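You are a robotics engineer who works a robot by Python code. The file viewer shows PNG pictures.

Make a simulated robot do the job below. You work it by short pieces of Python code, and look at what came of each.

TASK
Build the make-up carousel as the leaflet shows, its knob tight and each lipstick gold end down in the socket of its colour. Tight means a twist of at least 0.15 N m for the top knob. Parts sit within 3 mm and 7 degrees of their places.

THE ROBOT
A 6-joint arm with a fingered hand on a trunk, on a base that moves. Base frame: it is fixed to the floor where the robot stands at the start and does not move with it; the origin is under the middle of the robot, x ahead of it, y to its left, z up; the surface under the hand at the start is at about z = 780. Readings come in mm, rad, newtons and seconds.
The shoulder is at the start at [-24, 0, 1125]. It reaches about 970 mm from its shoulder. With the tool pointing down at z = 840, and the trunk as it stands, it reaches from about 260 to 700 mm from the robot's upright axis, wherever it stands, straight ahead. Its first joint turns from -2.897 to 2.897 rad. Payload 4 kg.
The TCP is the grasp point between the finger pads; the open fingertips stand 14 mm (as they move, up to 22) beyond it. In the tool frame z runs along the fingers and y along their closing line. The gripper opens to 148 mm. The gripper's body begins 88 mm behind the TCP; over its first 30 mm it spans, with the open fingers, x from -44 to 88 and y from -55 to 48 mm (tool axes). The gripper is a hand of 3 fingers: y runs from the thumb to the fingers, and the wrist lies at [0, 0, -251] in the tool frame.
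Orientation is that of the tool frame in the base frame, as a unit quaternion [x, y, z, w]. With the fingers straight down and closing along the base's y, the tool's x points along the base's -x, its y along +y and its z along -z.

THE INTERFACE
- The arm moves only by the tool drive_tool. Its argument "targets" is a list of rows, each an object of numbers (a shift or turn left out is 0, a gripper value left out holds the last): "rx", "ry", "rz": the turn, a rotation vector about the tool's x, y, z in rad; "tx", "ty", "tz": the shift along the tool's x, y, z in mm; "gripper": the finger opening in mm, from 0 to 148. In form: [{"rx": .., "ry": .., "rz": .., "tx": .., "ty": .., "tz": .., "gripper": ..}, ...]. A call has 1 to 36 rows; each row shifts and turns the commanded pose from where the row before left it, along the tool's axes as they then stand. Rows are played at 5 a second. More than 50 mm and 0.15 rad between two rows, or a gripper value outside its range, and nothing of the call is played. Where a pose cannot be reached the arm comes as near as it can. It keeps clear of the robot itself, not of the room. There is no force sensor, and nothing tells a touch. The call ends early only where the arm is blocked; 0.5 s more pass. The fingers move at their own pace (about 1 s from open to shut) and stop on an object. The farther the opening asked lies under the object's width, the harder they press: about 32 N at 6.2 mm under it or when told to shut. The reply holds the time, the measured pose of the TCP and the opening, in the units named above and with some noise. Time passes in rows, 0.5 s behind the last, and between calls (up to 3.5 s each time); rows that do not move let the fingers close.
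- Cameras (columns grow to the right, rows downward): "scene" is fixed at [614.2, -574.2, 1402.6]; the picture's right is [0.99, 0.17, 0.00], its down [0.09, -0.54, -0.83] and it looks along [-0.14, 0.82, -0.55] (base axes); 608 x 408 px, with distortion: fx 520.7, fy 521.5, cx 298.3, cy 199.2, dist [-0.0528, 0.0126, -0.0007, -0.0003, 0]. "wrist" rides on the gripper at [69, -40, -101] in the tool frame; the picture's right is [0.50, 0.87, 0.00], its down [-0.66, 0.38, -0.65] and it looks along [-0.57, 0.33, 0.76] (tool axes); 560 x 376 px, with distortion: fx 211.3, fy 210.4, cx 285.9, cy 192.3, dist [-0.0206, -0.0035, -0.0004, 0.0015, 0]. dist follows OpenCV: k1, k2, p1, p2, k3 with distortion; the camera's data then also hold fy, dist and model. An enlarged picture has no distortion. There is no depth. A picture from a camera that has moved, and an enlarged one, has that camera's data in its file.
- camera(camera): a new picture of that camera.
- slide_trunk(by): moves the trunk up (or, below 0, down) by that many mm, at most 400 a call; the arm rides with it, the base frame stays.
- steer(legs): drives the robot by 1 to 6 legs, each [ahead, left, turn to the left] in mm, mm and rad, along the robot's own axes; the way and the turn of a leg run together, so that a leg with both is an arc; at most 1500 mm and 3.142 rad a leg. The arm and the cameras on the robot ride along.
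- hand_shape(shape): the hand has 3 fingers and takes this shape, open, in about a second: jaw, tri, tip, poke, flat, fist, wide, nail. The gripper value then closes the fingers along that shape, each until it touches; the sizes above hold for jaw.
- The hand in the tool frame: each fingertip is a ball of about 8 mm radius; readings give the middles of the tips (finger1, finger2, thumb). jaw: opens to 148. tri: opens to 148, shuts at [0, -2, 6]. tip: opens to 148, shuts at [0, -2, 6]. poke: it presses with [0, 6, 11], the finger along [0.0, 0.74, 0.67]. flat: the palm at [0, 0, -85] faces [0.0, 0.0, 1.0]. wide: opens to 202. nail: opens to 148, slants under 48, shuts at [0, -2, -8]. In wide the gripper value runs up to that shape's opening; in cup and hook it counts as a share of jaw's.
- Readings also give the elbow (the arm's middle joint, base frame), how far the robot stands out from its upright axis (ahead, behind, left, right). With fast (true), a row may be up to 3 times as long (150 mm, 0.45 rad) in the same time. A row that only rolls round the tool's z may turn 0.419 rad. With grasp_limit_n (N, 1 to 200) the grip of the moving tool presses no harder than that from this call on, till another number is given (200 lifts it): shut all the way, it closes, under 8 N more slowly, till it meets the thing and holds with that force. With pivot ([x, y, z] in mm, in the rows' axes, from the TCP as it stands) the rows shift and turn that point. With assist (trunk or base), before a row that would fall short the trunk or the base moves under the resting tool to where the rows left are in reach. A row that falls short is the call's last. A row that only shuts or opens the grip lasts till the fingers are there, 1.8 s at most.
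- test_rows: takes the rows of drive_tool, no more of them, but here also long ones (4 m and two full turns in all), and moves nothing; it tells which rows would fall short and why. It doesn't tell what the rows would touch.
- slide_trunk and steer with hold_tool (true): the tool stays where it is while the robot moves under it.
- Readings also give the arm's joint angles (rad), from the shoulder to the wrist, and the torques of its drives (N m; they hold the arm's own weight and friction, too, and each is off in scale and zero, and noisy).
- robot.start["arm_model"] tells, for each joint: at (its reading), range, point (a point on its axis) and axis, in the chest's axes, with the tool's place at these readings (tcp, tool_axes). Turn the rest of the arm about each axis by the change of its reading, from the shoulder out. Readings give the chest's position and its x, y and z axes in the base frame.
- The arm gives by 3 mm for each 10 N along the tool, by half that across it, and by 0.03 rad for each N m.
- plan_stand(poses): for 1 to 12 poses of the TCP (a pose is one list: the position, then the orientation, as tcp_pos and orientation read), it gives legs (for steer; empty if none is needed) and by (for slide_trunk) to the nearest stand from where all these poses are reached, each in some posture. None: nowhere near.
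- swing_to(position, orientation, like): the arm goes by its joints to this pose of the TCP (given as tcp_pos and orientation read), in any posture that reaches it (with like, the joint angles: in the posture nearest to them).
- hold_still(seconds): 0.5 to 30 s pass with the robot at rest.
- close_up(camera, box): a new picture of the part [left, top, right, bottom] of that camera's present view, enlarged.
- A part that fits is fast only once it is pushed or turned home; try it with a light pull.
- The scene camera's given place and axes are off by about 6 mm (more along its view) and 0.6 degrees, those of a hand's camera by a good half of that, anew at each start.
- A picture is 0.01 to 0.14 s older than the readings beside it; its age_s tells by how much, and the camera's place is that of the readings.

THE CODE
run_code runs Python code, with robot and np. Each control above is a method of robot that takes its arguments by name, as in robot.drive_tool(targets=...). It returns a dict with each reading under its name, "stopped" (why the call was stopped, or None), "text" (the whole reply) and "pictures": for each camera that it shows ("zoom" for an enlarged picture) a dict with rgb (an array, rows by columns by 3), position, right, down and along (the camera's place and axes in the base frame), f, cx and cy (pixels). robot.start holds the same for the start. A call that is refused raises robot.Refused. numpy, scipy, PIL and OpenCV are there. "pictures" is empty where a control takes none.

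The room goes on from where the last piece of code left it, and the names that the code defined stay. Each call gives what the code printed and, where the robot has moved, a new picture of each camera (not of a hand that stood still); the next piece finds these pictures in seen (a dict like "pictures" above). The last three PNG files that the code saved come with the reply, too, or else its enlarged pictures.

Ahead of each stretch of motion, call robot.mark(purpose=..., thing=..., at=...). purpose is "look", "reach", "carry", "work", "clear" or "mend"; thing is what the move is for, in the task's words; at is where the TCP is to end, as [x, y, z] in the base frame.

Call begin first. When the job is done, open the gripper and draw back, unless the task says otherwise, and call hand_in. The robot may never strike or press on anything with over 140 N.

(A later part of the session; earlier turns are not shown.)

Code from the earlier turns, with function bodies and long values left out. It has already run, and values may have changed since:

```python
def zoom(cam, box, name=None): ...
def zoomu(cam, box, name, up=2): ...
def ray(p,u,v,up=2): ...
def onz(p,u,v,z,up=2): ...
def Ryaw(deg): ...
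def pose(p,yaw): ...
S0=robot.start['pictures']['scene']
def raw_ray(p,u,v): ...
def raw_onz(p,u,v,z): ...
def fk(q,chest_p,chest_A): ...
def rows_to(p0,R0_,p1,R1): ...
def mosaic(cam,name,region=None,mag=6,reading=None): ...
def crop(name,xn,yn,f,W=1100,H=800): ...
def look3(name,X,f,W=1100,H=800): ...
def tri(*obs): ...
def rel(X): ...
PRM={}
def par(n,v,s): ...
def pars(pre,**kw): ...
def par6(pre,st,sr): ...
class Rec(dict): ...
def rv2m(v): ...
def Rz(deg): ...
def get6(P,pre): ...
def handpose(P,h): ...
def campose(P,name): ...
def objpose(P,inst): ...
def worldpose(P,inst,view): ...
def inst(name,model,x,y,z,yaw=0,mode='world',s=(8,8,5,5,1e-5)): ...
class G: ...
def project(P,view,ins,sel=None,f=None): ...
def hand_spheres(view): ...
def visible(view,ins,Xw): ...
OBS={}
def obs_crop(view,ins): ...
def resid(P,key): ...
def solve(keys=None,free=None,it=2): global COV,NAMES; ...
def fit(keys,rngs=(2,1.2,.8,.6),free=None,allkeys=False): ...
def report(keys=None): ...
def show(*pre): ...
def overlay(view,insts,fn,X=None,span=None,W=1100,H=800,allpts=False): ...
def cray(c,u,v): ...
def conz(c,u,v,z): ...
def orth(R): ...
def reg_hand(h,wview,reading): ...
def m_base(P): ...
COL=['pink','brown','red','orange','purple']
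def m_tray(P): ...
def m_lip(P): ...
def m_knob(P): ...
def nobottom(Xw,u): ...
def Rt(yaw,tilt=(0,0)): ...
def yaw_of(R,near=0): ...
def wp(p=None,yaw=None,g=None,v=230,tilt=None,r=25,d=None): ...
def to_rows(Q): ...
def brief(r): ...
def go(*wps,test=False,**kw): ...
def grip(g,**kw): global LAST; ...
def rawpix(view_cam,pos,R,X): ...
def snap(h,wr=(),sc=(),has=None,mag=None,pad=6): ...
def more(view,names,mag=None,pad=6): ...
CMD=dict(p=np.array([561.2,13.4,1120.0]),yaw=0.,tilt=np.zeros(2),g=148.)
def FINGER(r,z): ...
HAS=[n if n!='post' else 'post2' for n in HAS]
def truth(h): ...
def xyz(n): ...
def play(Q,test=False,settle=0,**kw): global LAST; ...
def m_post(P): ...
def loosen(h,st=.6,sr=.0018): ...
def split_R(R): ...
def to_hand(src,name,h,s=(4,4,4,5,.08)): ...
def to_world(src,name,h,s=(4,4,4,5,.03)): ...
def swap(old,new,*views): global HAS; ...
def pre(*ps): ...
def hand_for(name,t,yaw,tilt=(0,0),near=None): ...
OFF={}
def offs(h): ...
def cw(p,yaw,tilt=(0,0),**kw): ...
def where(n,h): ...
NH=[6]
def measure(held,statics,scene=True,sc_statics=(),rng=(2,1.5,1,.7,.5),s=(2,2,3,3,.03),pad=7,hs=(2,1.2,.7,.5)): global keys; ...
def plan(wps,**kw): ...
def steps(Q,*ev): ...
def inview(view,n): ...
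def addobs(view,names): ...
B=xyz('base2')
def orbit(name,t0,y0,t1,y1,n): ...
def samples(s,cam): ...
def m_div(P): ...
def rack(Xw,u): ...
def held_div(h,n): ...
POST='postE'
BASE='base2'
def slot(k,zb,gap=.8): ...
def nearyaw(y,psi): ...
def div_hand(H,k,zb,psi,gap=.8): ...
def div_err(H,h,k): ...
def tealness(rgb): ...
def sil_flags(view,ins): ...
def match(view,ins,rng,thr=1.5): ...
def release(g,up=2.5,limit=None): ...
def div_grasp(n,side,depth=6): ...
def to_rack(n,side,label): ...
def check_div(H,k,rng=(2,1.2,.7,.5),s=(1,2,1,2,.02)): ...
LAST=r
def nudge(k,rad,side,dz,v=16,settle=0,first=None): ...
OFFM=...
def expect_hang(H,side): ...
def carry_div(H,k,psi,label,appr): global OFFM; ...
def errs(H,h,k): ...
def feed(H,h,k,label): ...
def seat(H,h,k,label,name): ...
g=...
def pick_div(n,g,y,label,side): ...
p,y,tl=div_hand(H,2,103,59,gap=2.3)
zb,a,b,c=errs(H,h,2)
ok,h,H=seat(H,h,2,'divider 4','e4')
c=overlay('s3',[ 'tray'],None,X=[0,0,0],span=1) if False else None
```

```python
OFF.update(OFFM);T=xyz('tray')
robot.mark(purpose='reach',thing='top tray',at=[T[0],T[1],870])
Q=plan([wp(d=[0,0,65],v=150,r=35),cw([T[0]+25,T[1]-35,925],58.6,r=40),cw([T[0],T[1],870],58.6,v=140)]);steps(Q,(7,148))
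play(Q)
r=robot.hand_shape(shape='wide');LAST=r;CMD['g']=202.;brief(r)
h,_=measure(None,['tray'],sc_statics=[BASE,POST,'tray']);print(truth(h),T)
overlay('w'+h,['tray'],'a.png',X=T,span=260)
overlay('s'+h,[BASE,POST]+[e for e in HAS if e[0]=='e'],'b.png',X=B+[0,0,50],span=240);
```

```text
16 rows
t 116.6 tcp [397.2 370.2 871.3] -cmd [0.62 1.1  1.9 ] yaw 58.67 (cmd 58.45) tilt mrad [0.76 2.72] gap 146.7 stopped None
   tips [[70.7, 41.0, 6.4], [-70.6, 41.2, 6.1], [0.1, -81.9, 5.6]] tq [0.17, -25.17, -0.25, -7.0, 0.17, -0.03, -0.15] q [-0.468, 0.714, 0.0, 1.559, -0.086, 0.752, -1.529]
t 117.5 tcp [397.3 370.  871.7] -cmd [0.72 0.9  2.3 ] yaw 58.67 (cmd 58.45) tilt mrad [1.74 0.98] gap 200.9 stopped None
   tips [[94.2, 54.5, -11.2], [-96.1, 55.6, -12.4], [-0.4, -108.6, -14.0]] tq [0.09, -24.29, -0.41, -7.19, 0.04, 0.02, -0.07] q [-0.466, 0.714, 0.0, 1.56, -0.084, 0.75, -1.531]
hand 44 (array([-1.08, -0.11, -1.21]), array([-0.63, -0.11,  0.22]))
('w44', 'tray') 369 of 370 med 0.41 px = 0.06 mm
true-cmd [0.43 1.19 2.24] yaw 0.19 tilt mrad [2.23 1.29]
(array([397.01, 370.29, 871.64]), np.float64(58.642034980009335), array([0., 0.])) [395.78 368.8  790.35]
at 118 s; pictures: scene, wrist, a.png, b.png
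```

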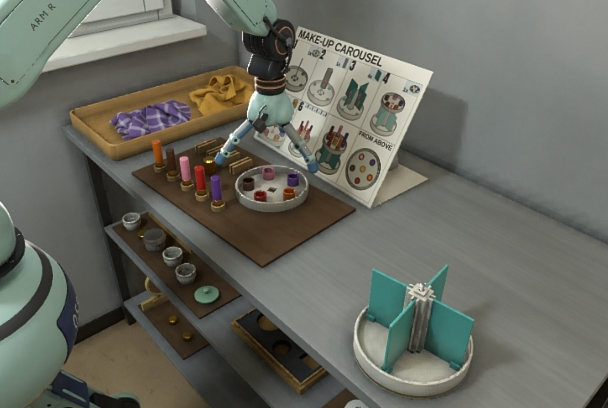

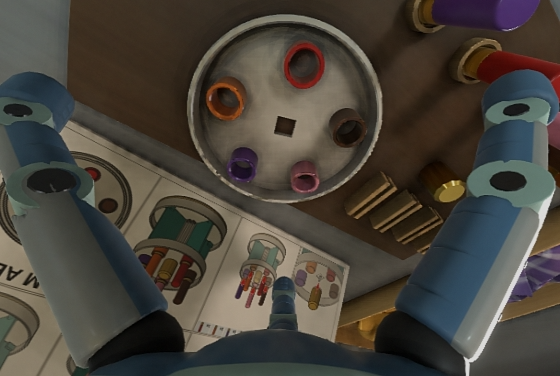

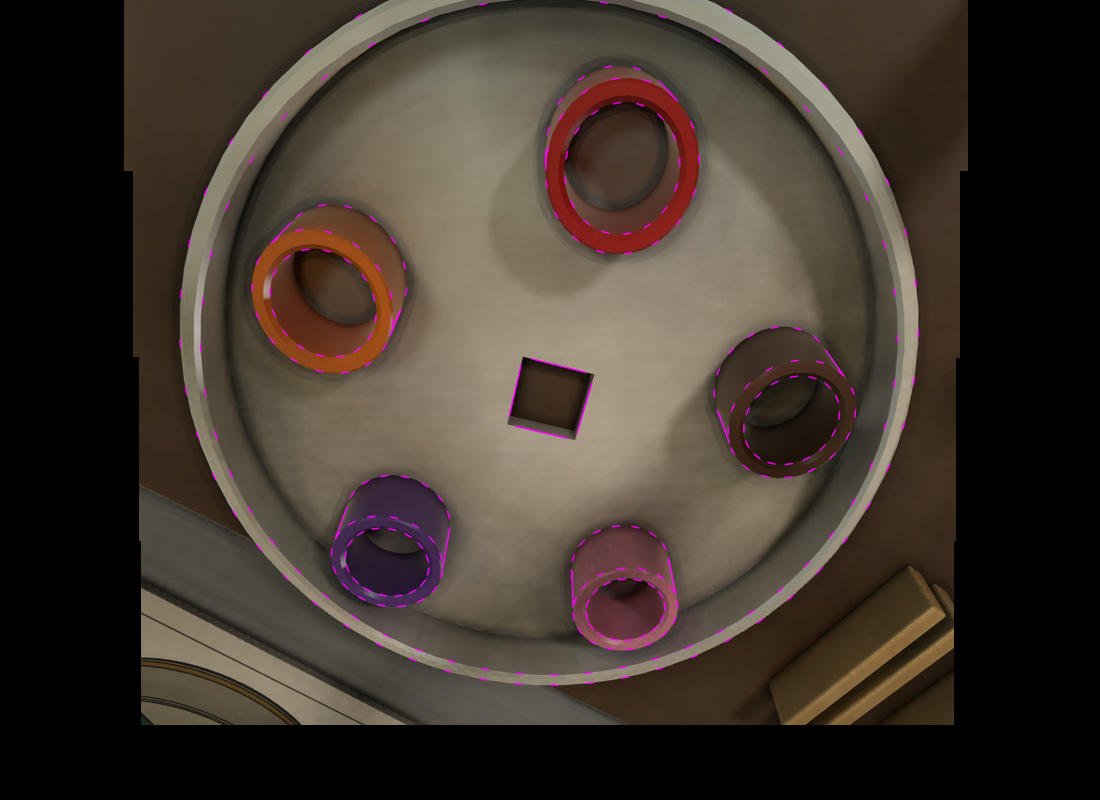

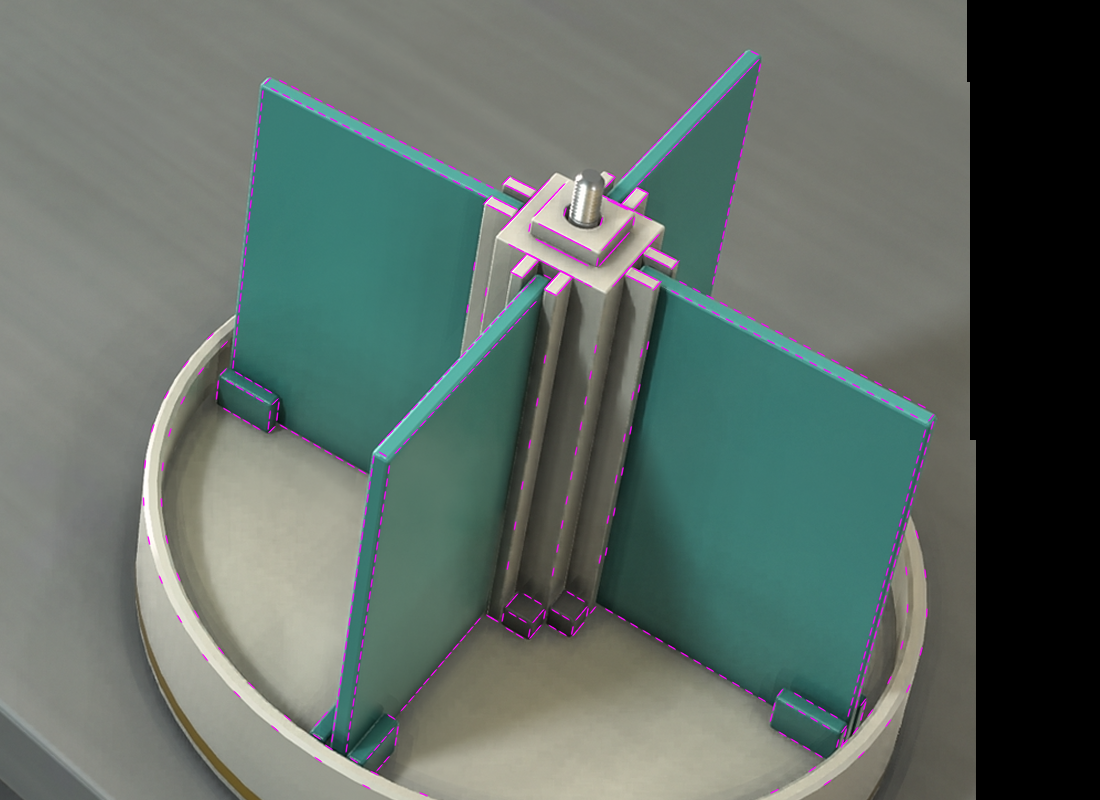

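```python
robot.mark(purpose='reach',thing='top tray',at=[T[0],T[1],801.5])
Q=plan([cw([T[0],T[1],801.5],58.6,v=90)]);steps(Q,(1,178));r=play(Q)
if min(np.hypot(t[0],t[1]) for t in r['fingertips'])>90:
    r=grip(0,grasp_limit_n=7.5)
    h,_=measure(None,['tray'],sc_statics=['tray']);print(truth(h),T)
    overlay('w'+h,['tray'],'a.png',X=T,span=260);overlay('s'+h,['tray'],'b.png',X=T,span=230)
```

```text
5 rows
t 119.0 tcp [395.4 366.9 800.9] -cmd [ 0.05 -0.7   1.64] yaw 58.67 (cmd 58.41) tilt mrad [0.76 2.72] gap 179.8 stopped None
   tips [[84.0, 48.1, -4.1], [-82.2, 48.4, -4.0], [-0.3, -95.9, -3.5]] tq [-0.12, -25.63, -0.34, -6.45, -0.02, -0.05, -0.02] q [-0.461, 0.841, 0.0, 1.553, -0.096, 0.63, -1.522]
t 120.7 tcp [393.2 368.3 802.1] -cmd [-2.15  0.7   2.84] yaw 58.67 (cmd 58.41) tilt mrad [2.51 3.7 ] gap 155.9 stopped None
   tips [[72.6, 41.9, 3.8], [-73.8, 41.9, 4.0], [-0.1, -83.2, 3.8]] tq [0.72, -24.22, -0.34, -6.23, -0.07, -0.02, -0.14] q [-0.461, 0.84, 0.0, 1.553, -0.094, 0.63, -1.524]
hand 45 (array([ 1.67, -0.49, -0.62]), array([-0.28, -2.63,  0.59]))
('w45', 'tray') 364 of 366 med 0.71 px = 0.08 mm
true-cmd [-1.28  0.81  2.31] yaw 0.27 tilt mrad [4.49 3.25]
(array([394.07, 368.42, 801.57]), np.float64(58.674136142778174), array([0., 0.])) [395.78 368.8  790.35]
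at 121 s; pictures: scene, wrist, a.png, b.png
```

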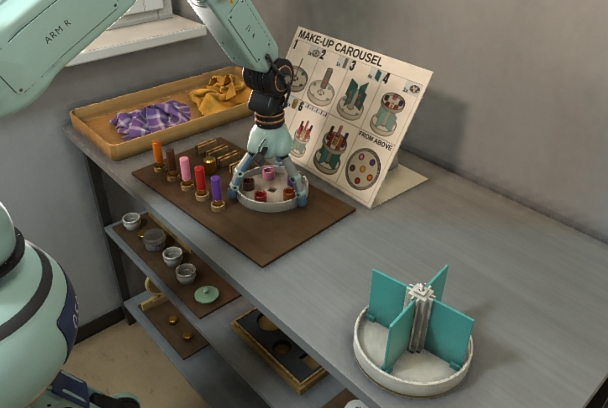

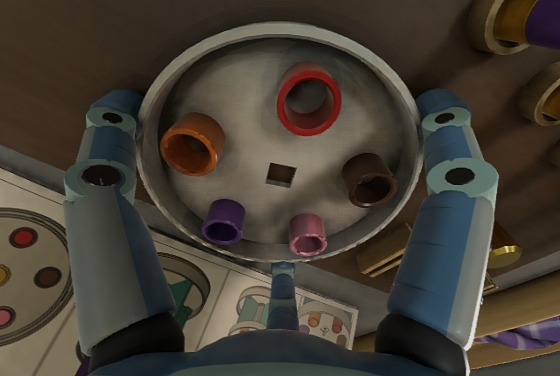

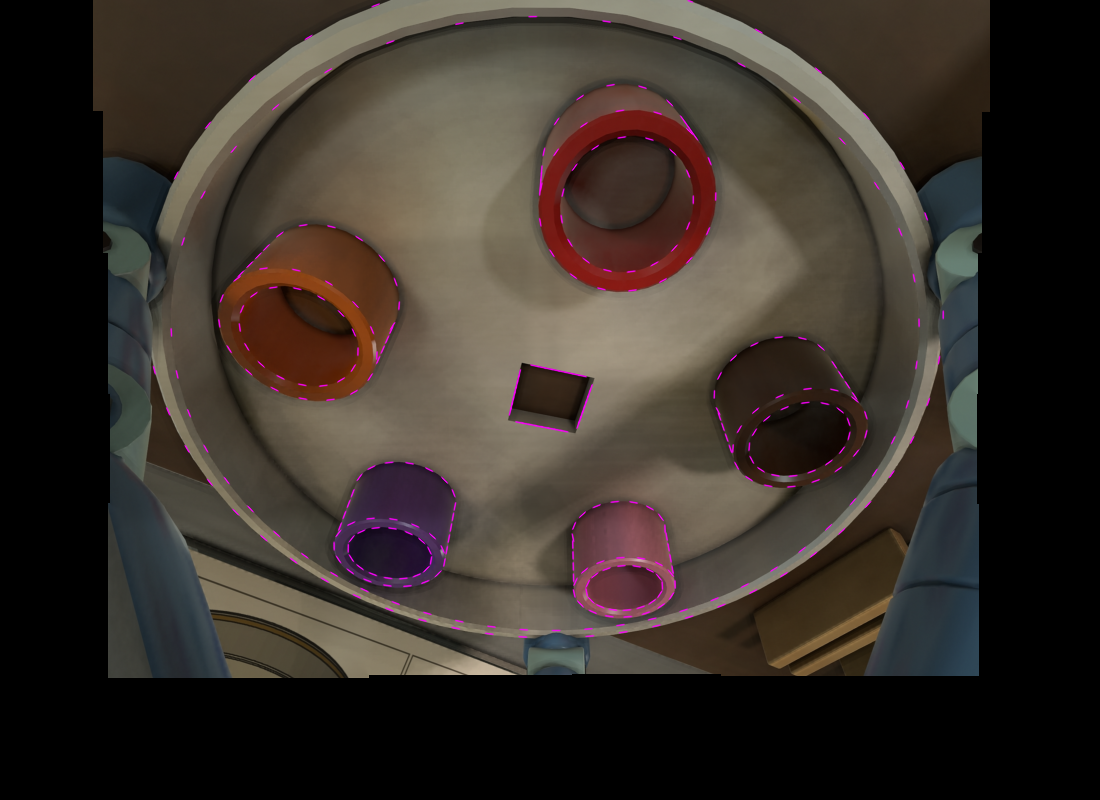

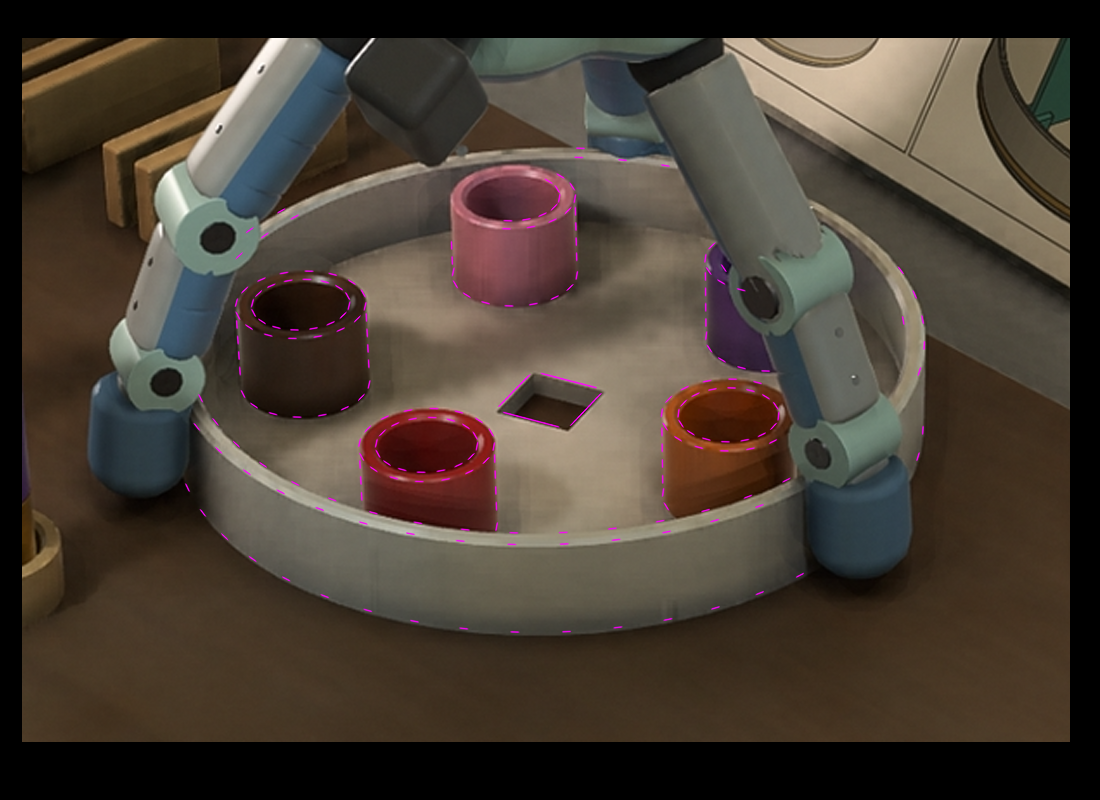

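```python
to_hand('tray','tray@45',h,s=(2,2,2,2,.03));swap('tray','tray@45');H='tray@45';print(objpose(PRM,H)[0],PRM[H+'.yaw'])
OFF.update(p=np.array([1.2,.6,2.]),yaw=.1,tilt=np.array([.002,-.002]))
def tray_hand(H,zb):
    t,R=objpose(PRM,POST);top=t+R@[0,0,PRM['P.L']];return hand_for(H,top+[0,0,PRM['T.fl']+zb],PRM[POST+'.yaw']+90)
def tray_err(H,h):
    t,R=objpose(PRM,POST);top=t+R@[0,0,PRM['P.L']];a,y,tl=where(H,h);e=a-top-[0,0,PRM['T.fl']];print('hole - spigot',e,'yaw %.2f'%(y-PRM[POST+'.yaw']-90));return e,y-PRM[POST+'.yaw']-90,tl
p,y,tl=tray_hand(H,21);print(p,y,tl)
robot.mark(purpose='carry',thing='top tray',at=p.tolist())
Q=plan([wp(d=[0,0,110],v=90,r=60),cw(p+[-30,40,28],y,tl,v=170,r=40),cw(p,y,tl,v=80)],acc=350)
play(Q,test=True);play(Q,settle=2)
h,H=measure(H,[POST,BASE],rng=(3,2,1.2,.7,.5),sc_statics=[BASE]);tray_err(H,h)
overlay('w'+h,[H,POST,BASE],'a.png',X=B+[0,0,120],span=230);overlay('s'+h,[H,BASE,POST],'b.png',X=B+[0,0,90],span=280);
```

```text
[  1.2   -1.3  -11.22] 15.610388596892182
[687.75 -17.19 933.78] 44.07359871902768 [0. 0.]
23 rows every row is in reach
fingertips at the last pose, as now bent (base frame): [[606.0, -38.0, 931.0], [712.0, 64.0, 931.0], [746.0, -78.0, 930.0]]
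25 rows
t 125.8 tcp [688.  -17.6 933.8] -cmd [1.45 0.19 2.02] yaw 44.16 (cmd 43.97) tilt mrad [-1.1 -2.6] gap 151.5 stopped None
   tips [[72.8, 40.9, 3.9], [-73.8, 41.9, 4.0], [0.3, -84.7, 4.0]] tq [1.72, -26.66, -0.31, -8.59, -0.09, -0.09, -0.01] q [0.396, 0.691, 0.0, 1.379, 0.066, 0.949, -2.236]
hand 46 (array([ 0.13,  2.4 , -0.16]), array([2.6 , 1.32, 0.32]))
tray@46 at [689.62 -16.98 921.83] yaw 60.04 tilt mrad [-0.15  1.03]
tray@46 x=1.08(0.02) y=-1.48(0.02) z=-12.03(0.04) yaw=15.80(0.03) ax=0.0001(0.0008) ay=0.0023(0.0009)
('w46', 'postE') 29 of 31 med 0.78 px = 0.11 mm
('w46', 'base2') 29 of 29 med 0.43 px = 0.08 mm
('w46', 'tray@46') 364 of 367 med 0.73 px = 0.08 mm
('s46', 'tray@46') 220 of 231 med 0.68 px = 0.16 mm
true-cmd [1.26 1.1  2.08] yaw 0.26 tilt mrad [ 0.75 -4.02]
tray@46 at [689.62 -16.98 921.83] yaw 60.04 tilt mrad [-0.15  1.03]
hole - spigot [ 0.12  0.28 20.26] yaw 0.36
at 126 s; pictures: scene, wrist, a.png, b.png
```

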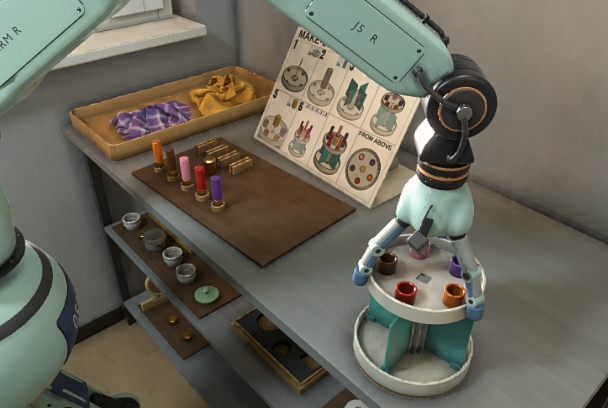

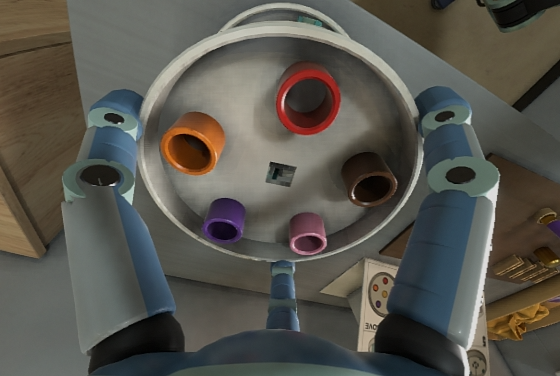

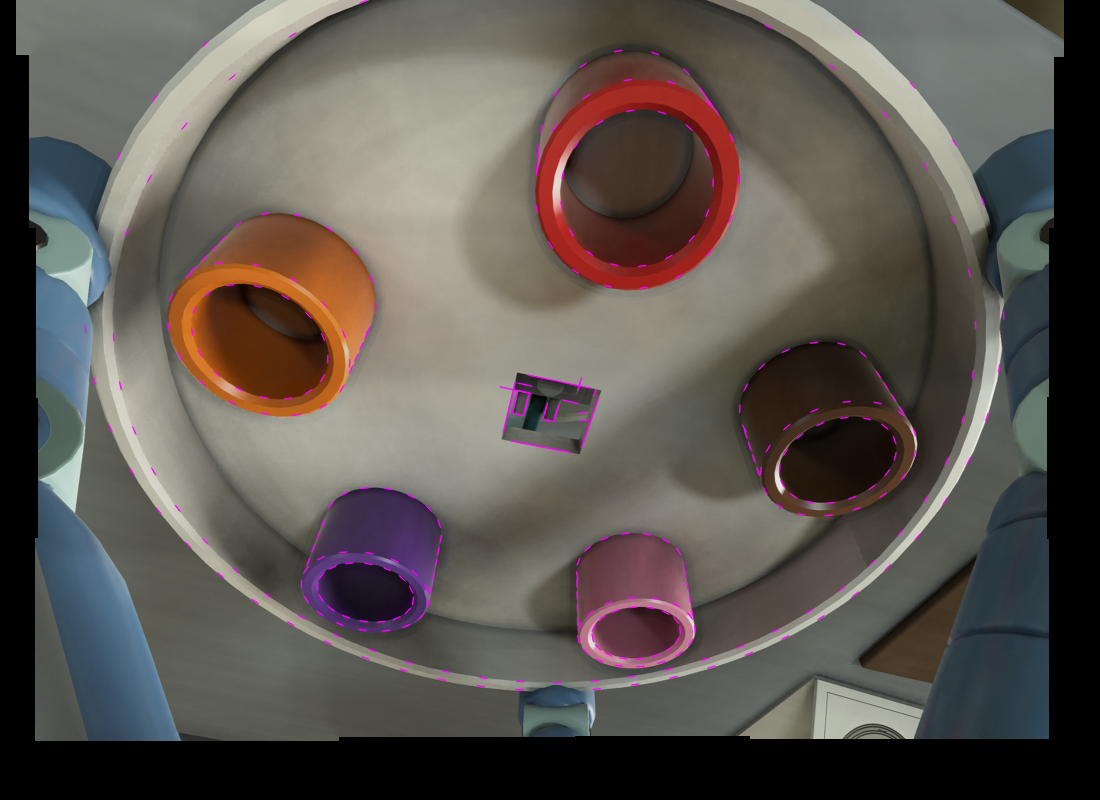

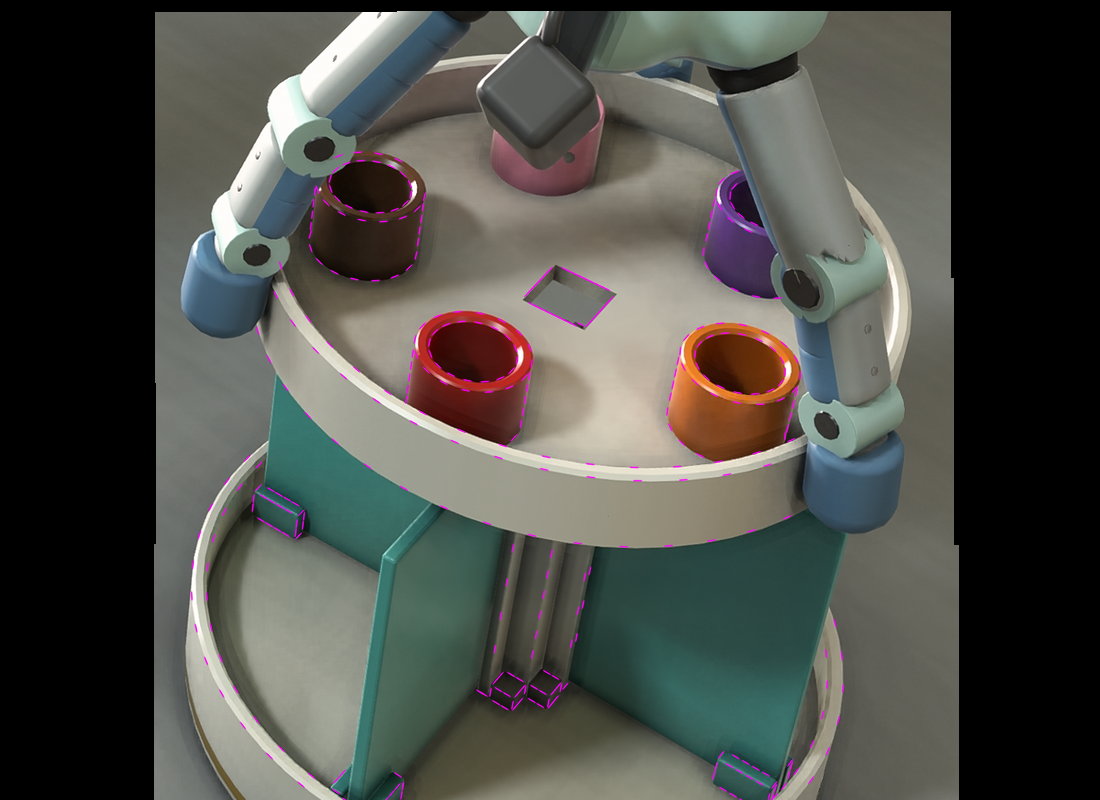

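```python
robot.mark(purpose='carry',thing='top tray',at=(CMD['p']+OFF['p']-[0,0,20]).tolist())
go(wp(d=[-.1,-.2,-14],yaw=CMD['yaw']-.3,v=25),settle=1)
h,H=measure(H,[POST,BASE],rng=(2,1.2,.7,.5),hs=(1.2,.7,.5));e,ey,tl=tray_err(H,h)
overlay('w'+h,[H,POST,BASE],'a.png',X=B+[0,0,108],span=60);overlay('s'+h,[H,BASE,POST],'b.png',X=B+[0,0,108],span=80);
```

```text
5 rows
t 127.2 tcp [687.7 -17.5 921.3] -cmd [1.25 0.49 3.52] yaw 43.69 (cmd 43.67) tilt mrad [ 2.6  -1.11] gap 151.5 stopped None
   tips [[72.8, 40.9, 3.9], [-73.8, 41.9, 4.0], [0.3, -84.7, 4.0]] tq [2.09, -25.65, -0.34, -8.27, 0.08, -0.05, -0.14] q [0.396, 0.707, 0.0, 1.389, 0.066, 0.92, -2.227]
hand 47 (array([-1.53,  0.57, -0.21]), array([-0.54, -0.17,  0.19]))
tray@47 at [689.18 -17.45 908.58] yaw 59.44 tilt mrad [ 0.91 -0.6 ]
tray@47 x=1.05(0.02) y=-1.46(0.02) z=-12.00(0.04) yaw=15.78(0.03) ax=-0.0021(0.0008) ay=0.0028(0.0009)
('w47', 'postE') 30 of 35 med 1.04 px = 0.14 mm
('w47', 'base2') 30 of 30 med 0.76 px = 0.13 mm
('w47', 'tray@47') 363 of 367 med 0.68 px = 0.08 mm
('s47', 'tray@47') 212 of 218 med 0.52 px = 0.12 mm
true-cmd [0.95 0.82 2.8 ] yaw -0.01 tilt mrad [ 3.72 -4.52]
tray@47 at [689.18 -17.45 908.58] yaw 59.44 tilt mrad [ 0.91 -0.6 ]
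hole - spigot [-0.32 -0.2   7.02] yaw -0.25
at 127 s; pictures: scene, wrist, a.png, b.png
```

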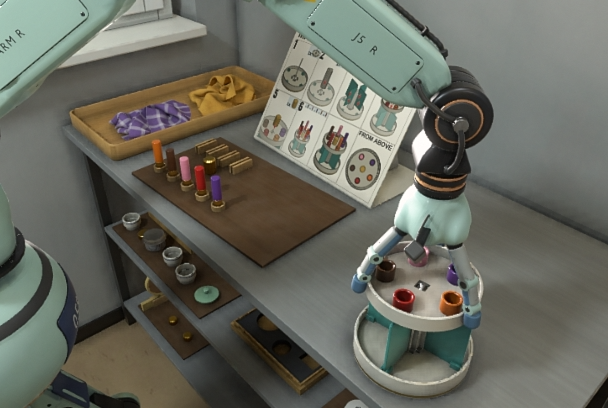

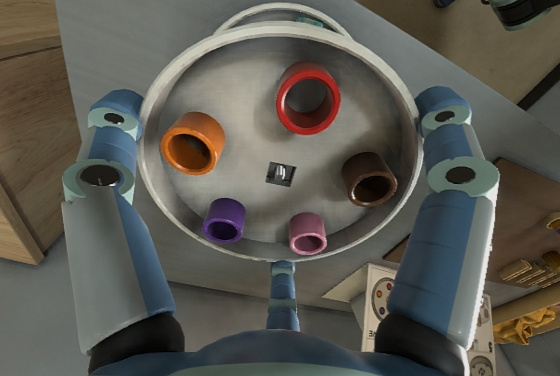

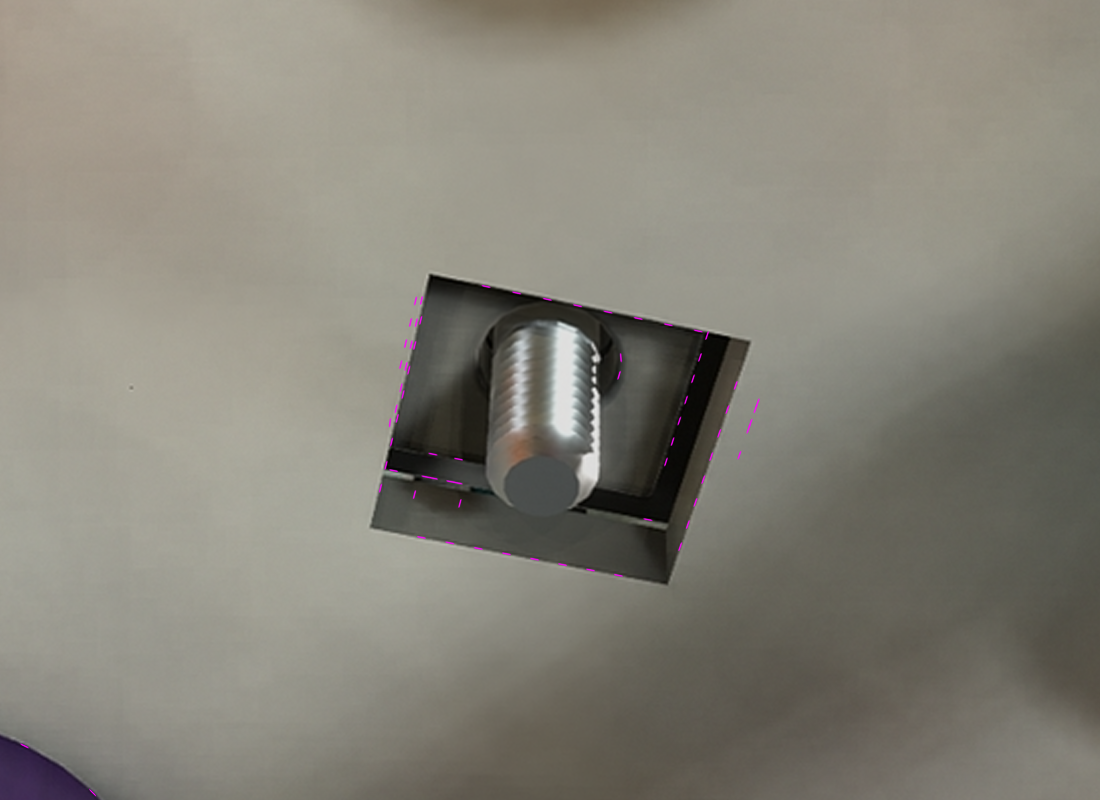

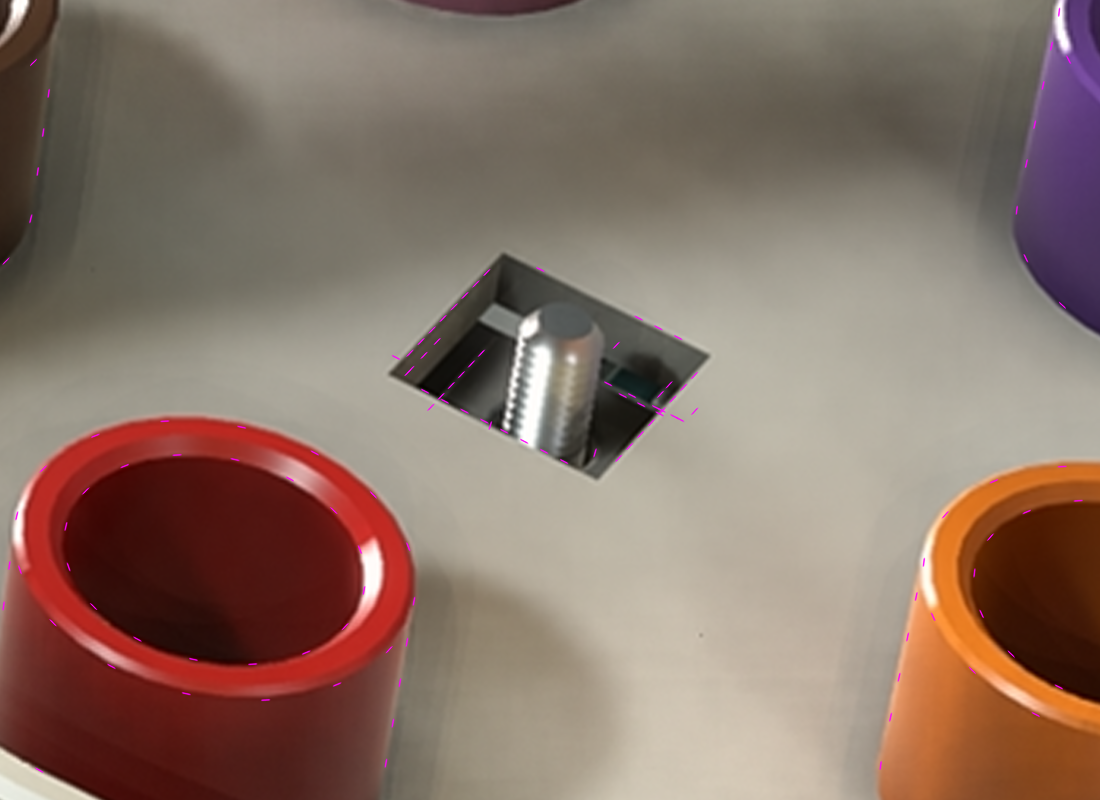

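```python
robot.mark(purpose='work',thing='top tray',at=(CMD['p']+OFF['p']-[0,0,7]).tolist())
go(wp(d=[.2,.1,-9],v=13),settle=1)
h,H=measure(H,[POST,BASE],rng=(2,1.2,.7,.5),hs=(1.2,.7,.5));e,ey,tl=tray_err(H,h)
overlay('w'+h,[H,POST,BASE],'a.png',X=B+[0,0,108],span=60);overlay('s'+h,[H,BASE,POST],'b.png',X=B+[0,0,108],span=80);
```

```text
6 rows
t 128.5 tcp [688.3 -17.5 914.4] -cmd [1.65 0.39 5.62] yaw 43.69 (cmd 43.67) tilt mrad [ 2.6  -1.11] gap 151.5 stopped None
   tips [[72.8, 40.9, 3.9], [-73.8, 41.9, 4.0], [0.3, -84.7, 4.0]] tq [1.66, -22.16, -0.27, -6.96, -0.01, -0.16, -0.02] q [0.396, 0.721, 0.0, 1.386, 0.066, 0.909, -2.229]
hand 48 (array([ 0.89,  1.98, -0.81]), array([ 1.05, -3.86,  2.19]))
tray@48 at [690.37 -16.58 900.74] yaw 59.68 tilt mrad [ 2.   -1.55]
tray@48 x=1.01(0.02) y=-1.41(0.02) z=-11.39(0.04) yaw=15.80(0.03) ax=-0.0003(0.0008) ay=0.0045(0.0009)
('w48', 'postE') 35 of 35 med 0.64 px = 0.08 mm
('w48', 'base2') 20 of 28 med 0.81 px = 0.14 mm
('w48', 'tray@48') 338 of 343 med 0.77 px = 0.09 mm
('s48', 'tray@48') 149 of 196 med 1.14 px = 0.26 mm
true-cmd [1.95 1.57 3.34] yaw 0.21 tilt mrad [ 4.65 -7.93]
tray@48 at [690.37 -16.58 900.74] yaw 59.68 tilt mrad [ 2.   -1.55]
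hole - spigot [ 0.86  0.68 -0.83] yaw -0.00
at 129 s; pictures: scene, wrist, a.png, b.png
```

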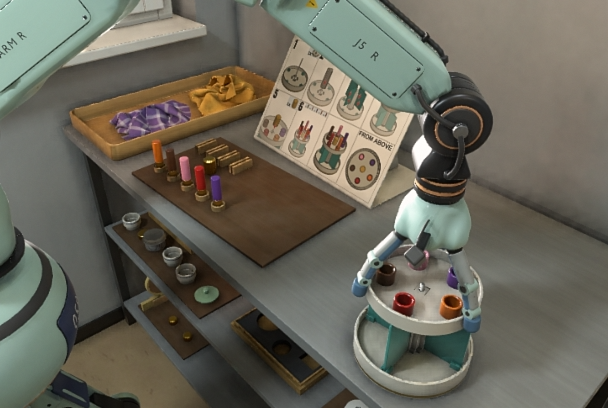

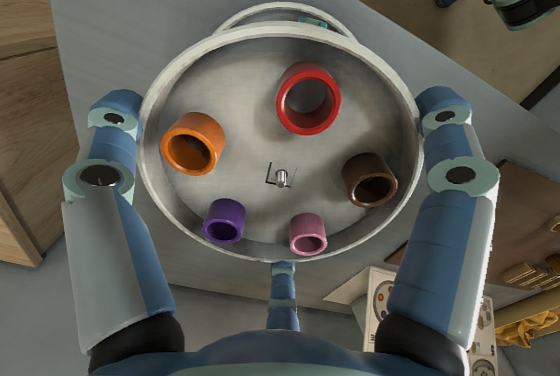

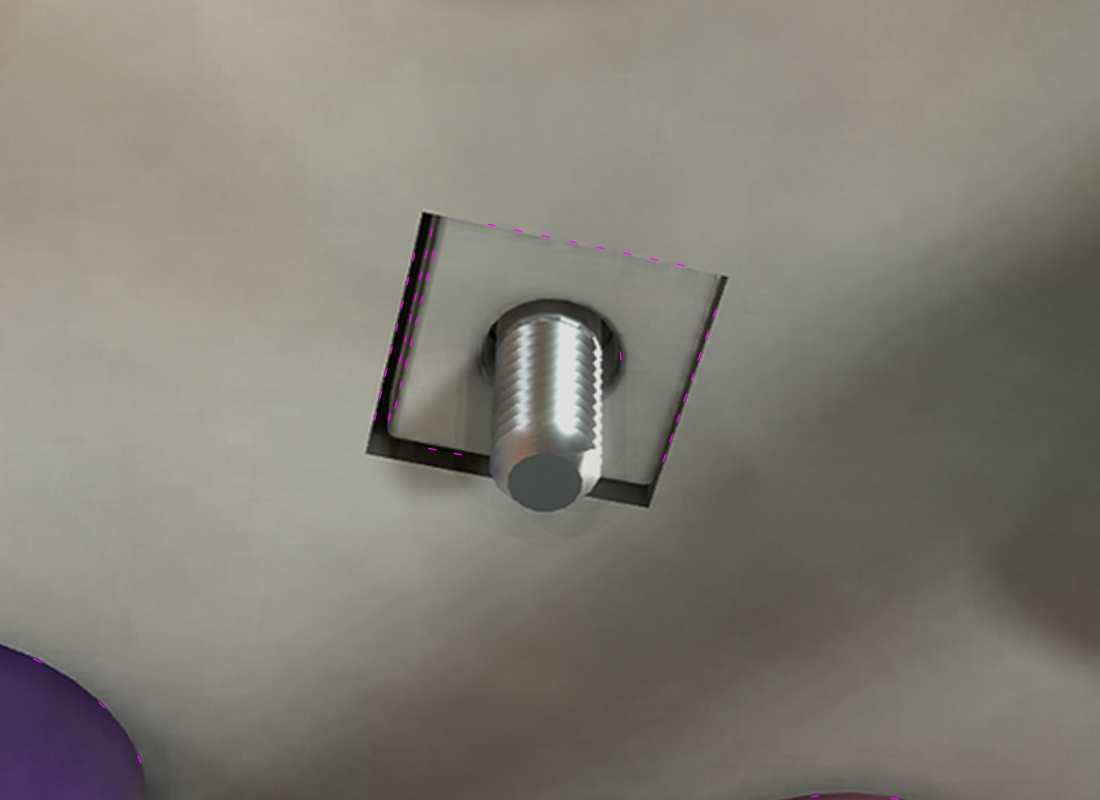

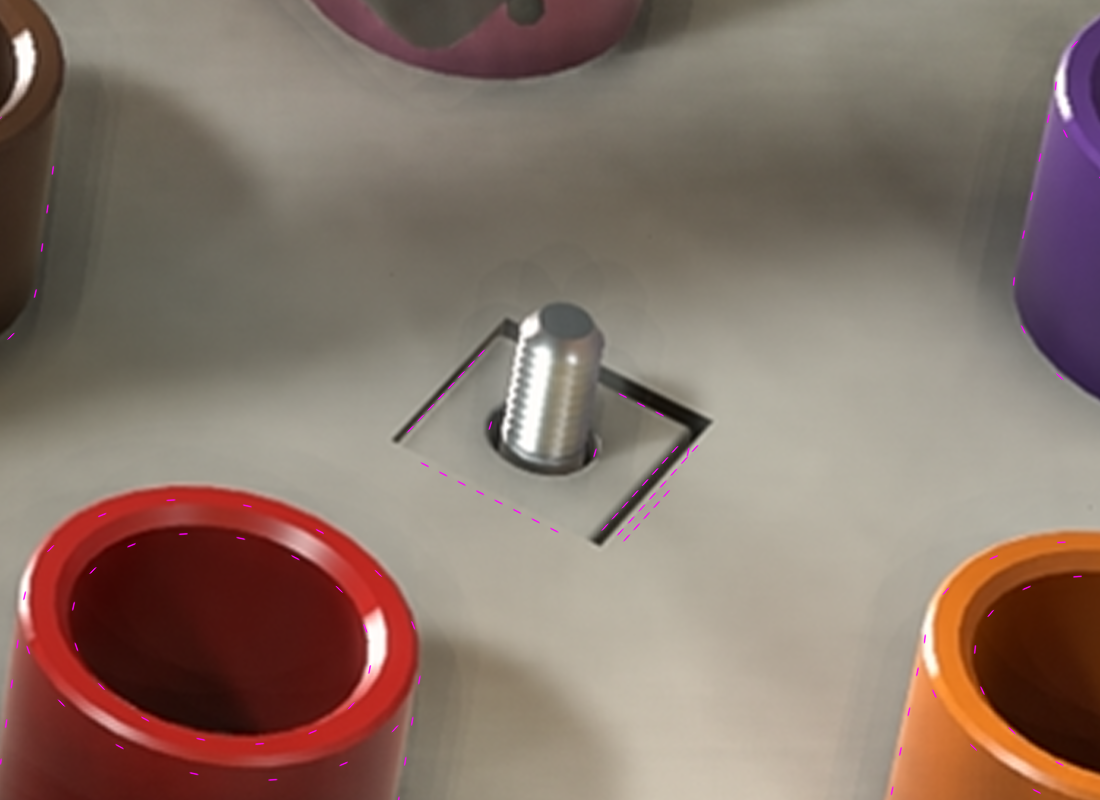

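```python
robot.mark(purpose='clear',thing='top tray',at=(CMD['p']+OFF['p']).tolist())
to_world(H,'trayB',h,s=(1.5,1.5,1,1.5,.02));swap(H,'trayB')
if release(182,up=2.3):
    OFF.update(OFFM);K=xyz('knob');gk=K+[0,0,32]
    robot.mark(purpose='reach',thing='knob',at=(gk+[0,0,45]).tolist())
    Q=plan([wp(d=[0,0,60],v=130,r=30),cw(gk+[25,-25,125],78,r=45),cw(gk+[0,0,45],78,v=120)]);steps(Q,(7,42));print(Q[:,[0,1,2,3,6]])
    play(Q,settle=1)
    h,_=measure(None,['knob','brown','pink','orange'],sc_statics=['trayB',BASE,'knob']);print(truth(h),gk)
    ks=addobs('s'+h,['trayB']);fit(ks,(2,1.2,.7,.5),free=pre('trayB'));report(ks);show('trayB')
    overlay('w'+h,['knob','brown','pink'],'a.png',X=K+[0,0,36],span=200);overlay('s'+h,['trayB',BASE,'e1','e2','e3','e4'],'b.png',X=B+[0,0,70],span=280);overlay('s'+h,['knob'],'c.png',X=K+[0,0,50],span=200)
```

```text
2 rows
t 130.0 tcp [688.3 -17.5 914.4] -cmd [1.65 0.39 3.32] yaw 43.69 (cmd 43.67) tilt mrad [ 2.6  -1.11] gap 184.0 stopped None
   tips [[86.1, 48.6, -5.2], [-84.9, 48.7, -6.3], [0.1, -99.8, -6.2]] tq [2.07, -25.33, -0.32, -8.06, 0.05, 0.0, -0.09] q [0.396, 0.721, 0.0, 1.386, 0.066, 0.911, -2.229]
tip radii [98.87 97.88 99.8 ]
[[686.65 -17.89 911.08  43.67 182.  ]
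 [686.65 -17.89 921.21  43.67 182.  ]
 [686.51 -17.75 945.73  43.68 182.  ]
 [672.96  -4.32 968.96  44.78 182.  ]
 [643.28  25.11 968.09  47.19 182.  ]
 [611.98  56.15 965.93  49.72 182.  ]
 [580.68  87.18 963.77  52.25 182.  ]
 [549.39 118.21 961.62  54.79  42.  ]
 [518.09 149.25 959.46  57.32  42.  ]
 [486.79 180.28 957.3   59.86  42.  ]
 [455.49 211.31 955.14  62.39  42.  ]
 [424.2  242.34 952.98  64.93  42.  ]
 [392.9  273.38 950.82  67.46  42.  ]
 [361.6  304.41 948.66  69.99  42.  ]
 [330.31 335.44 946.5   72.53  42.  ]
 [299.01 366.48 944.35  75.06  42.  ]
 [271.97 393.31 934.57  77.05  42.  ]
 [256.61 408.59 913.57  77.78  42.  ]
 [249.02 416.18 892.11  77.85  42.  ]
 [242.49 422.7  871.23  77.85  42.  ]
 [239.6  425.59 861.97  77.85  42.  ]]
21 rows
t 134.4 tcp [241.5 424.1 862.1] -cmd [ 1.9  -1.49  0.13] yaw 77.82 (cmd 77.85) tilt mrad [ 0.96 -4.37] gap 41.2 stopped None
   tips [[24.9, 14.4, 6.8], [-25.4, 13.9, 5.8], [0.0, -29.0, 5.9]] tq [-0.22, -24.36, -0.44, -6.62, 0.19, -0.02, -0.14] q [-0.764, 0.723, 0.0, 1.623, -0.147, 0.705, -1.518]
hand 49 (array([-1.48,  0.07,  0.96]), array([0.98, 0.6 , 0.09]))
('w49', 'knob') 62 of 64 med 0.47 px = 0.06 mm
('w49', 'brown') 39 of 39 med 0.43 px = 0.05 mm
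('w49', 'pink') 62 of 64 med 0.26 px = 0.03 mm
('w49', 'orange') 0 of 0 med nan px = nan mm
true-cmd [ 0.68 -0.87  1.09] yaw 0.03 tilt mrad [ 1.32 -1.04]
(array([240.28, 424.73, 863.07]), np.float64(77.87811443827339), array([ 0., -0.])) [238.8  425.29 817.57]
('s49', 'trayB') 365 of 367 med 0.33 px = 0.08 mm
trayB x=690.15(0.09) y=-16.93(0.45) z=901.82(0.39) yaw=59.40(0.08) ax=0.0012(0.0016) ay=0.0002(0.0017)
at 134 s; pictures: scene, wrist, a.png, b.png, c.png
```

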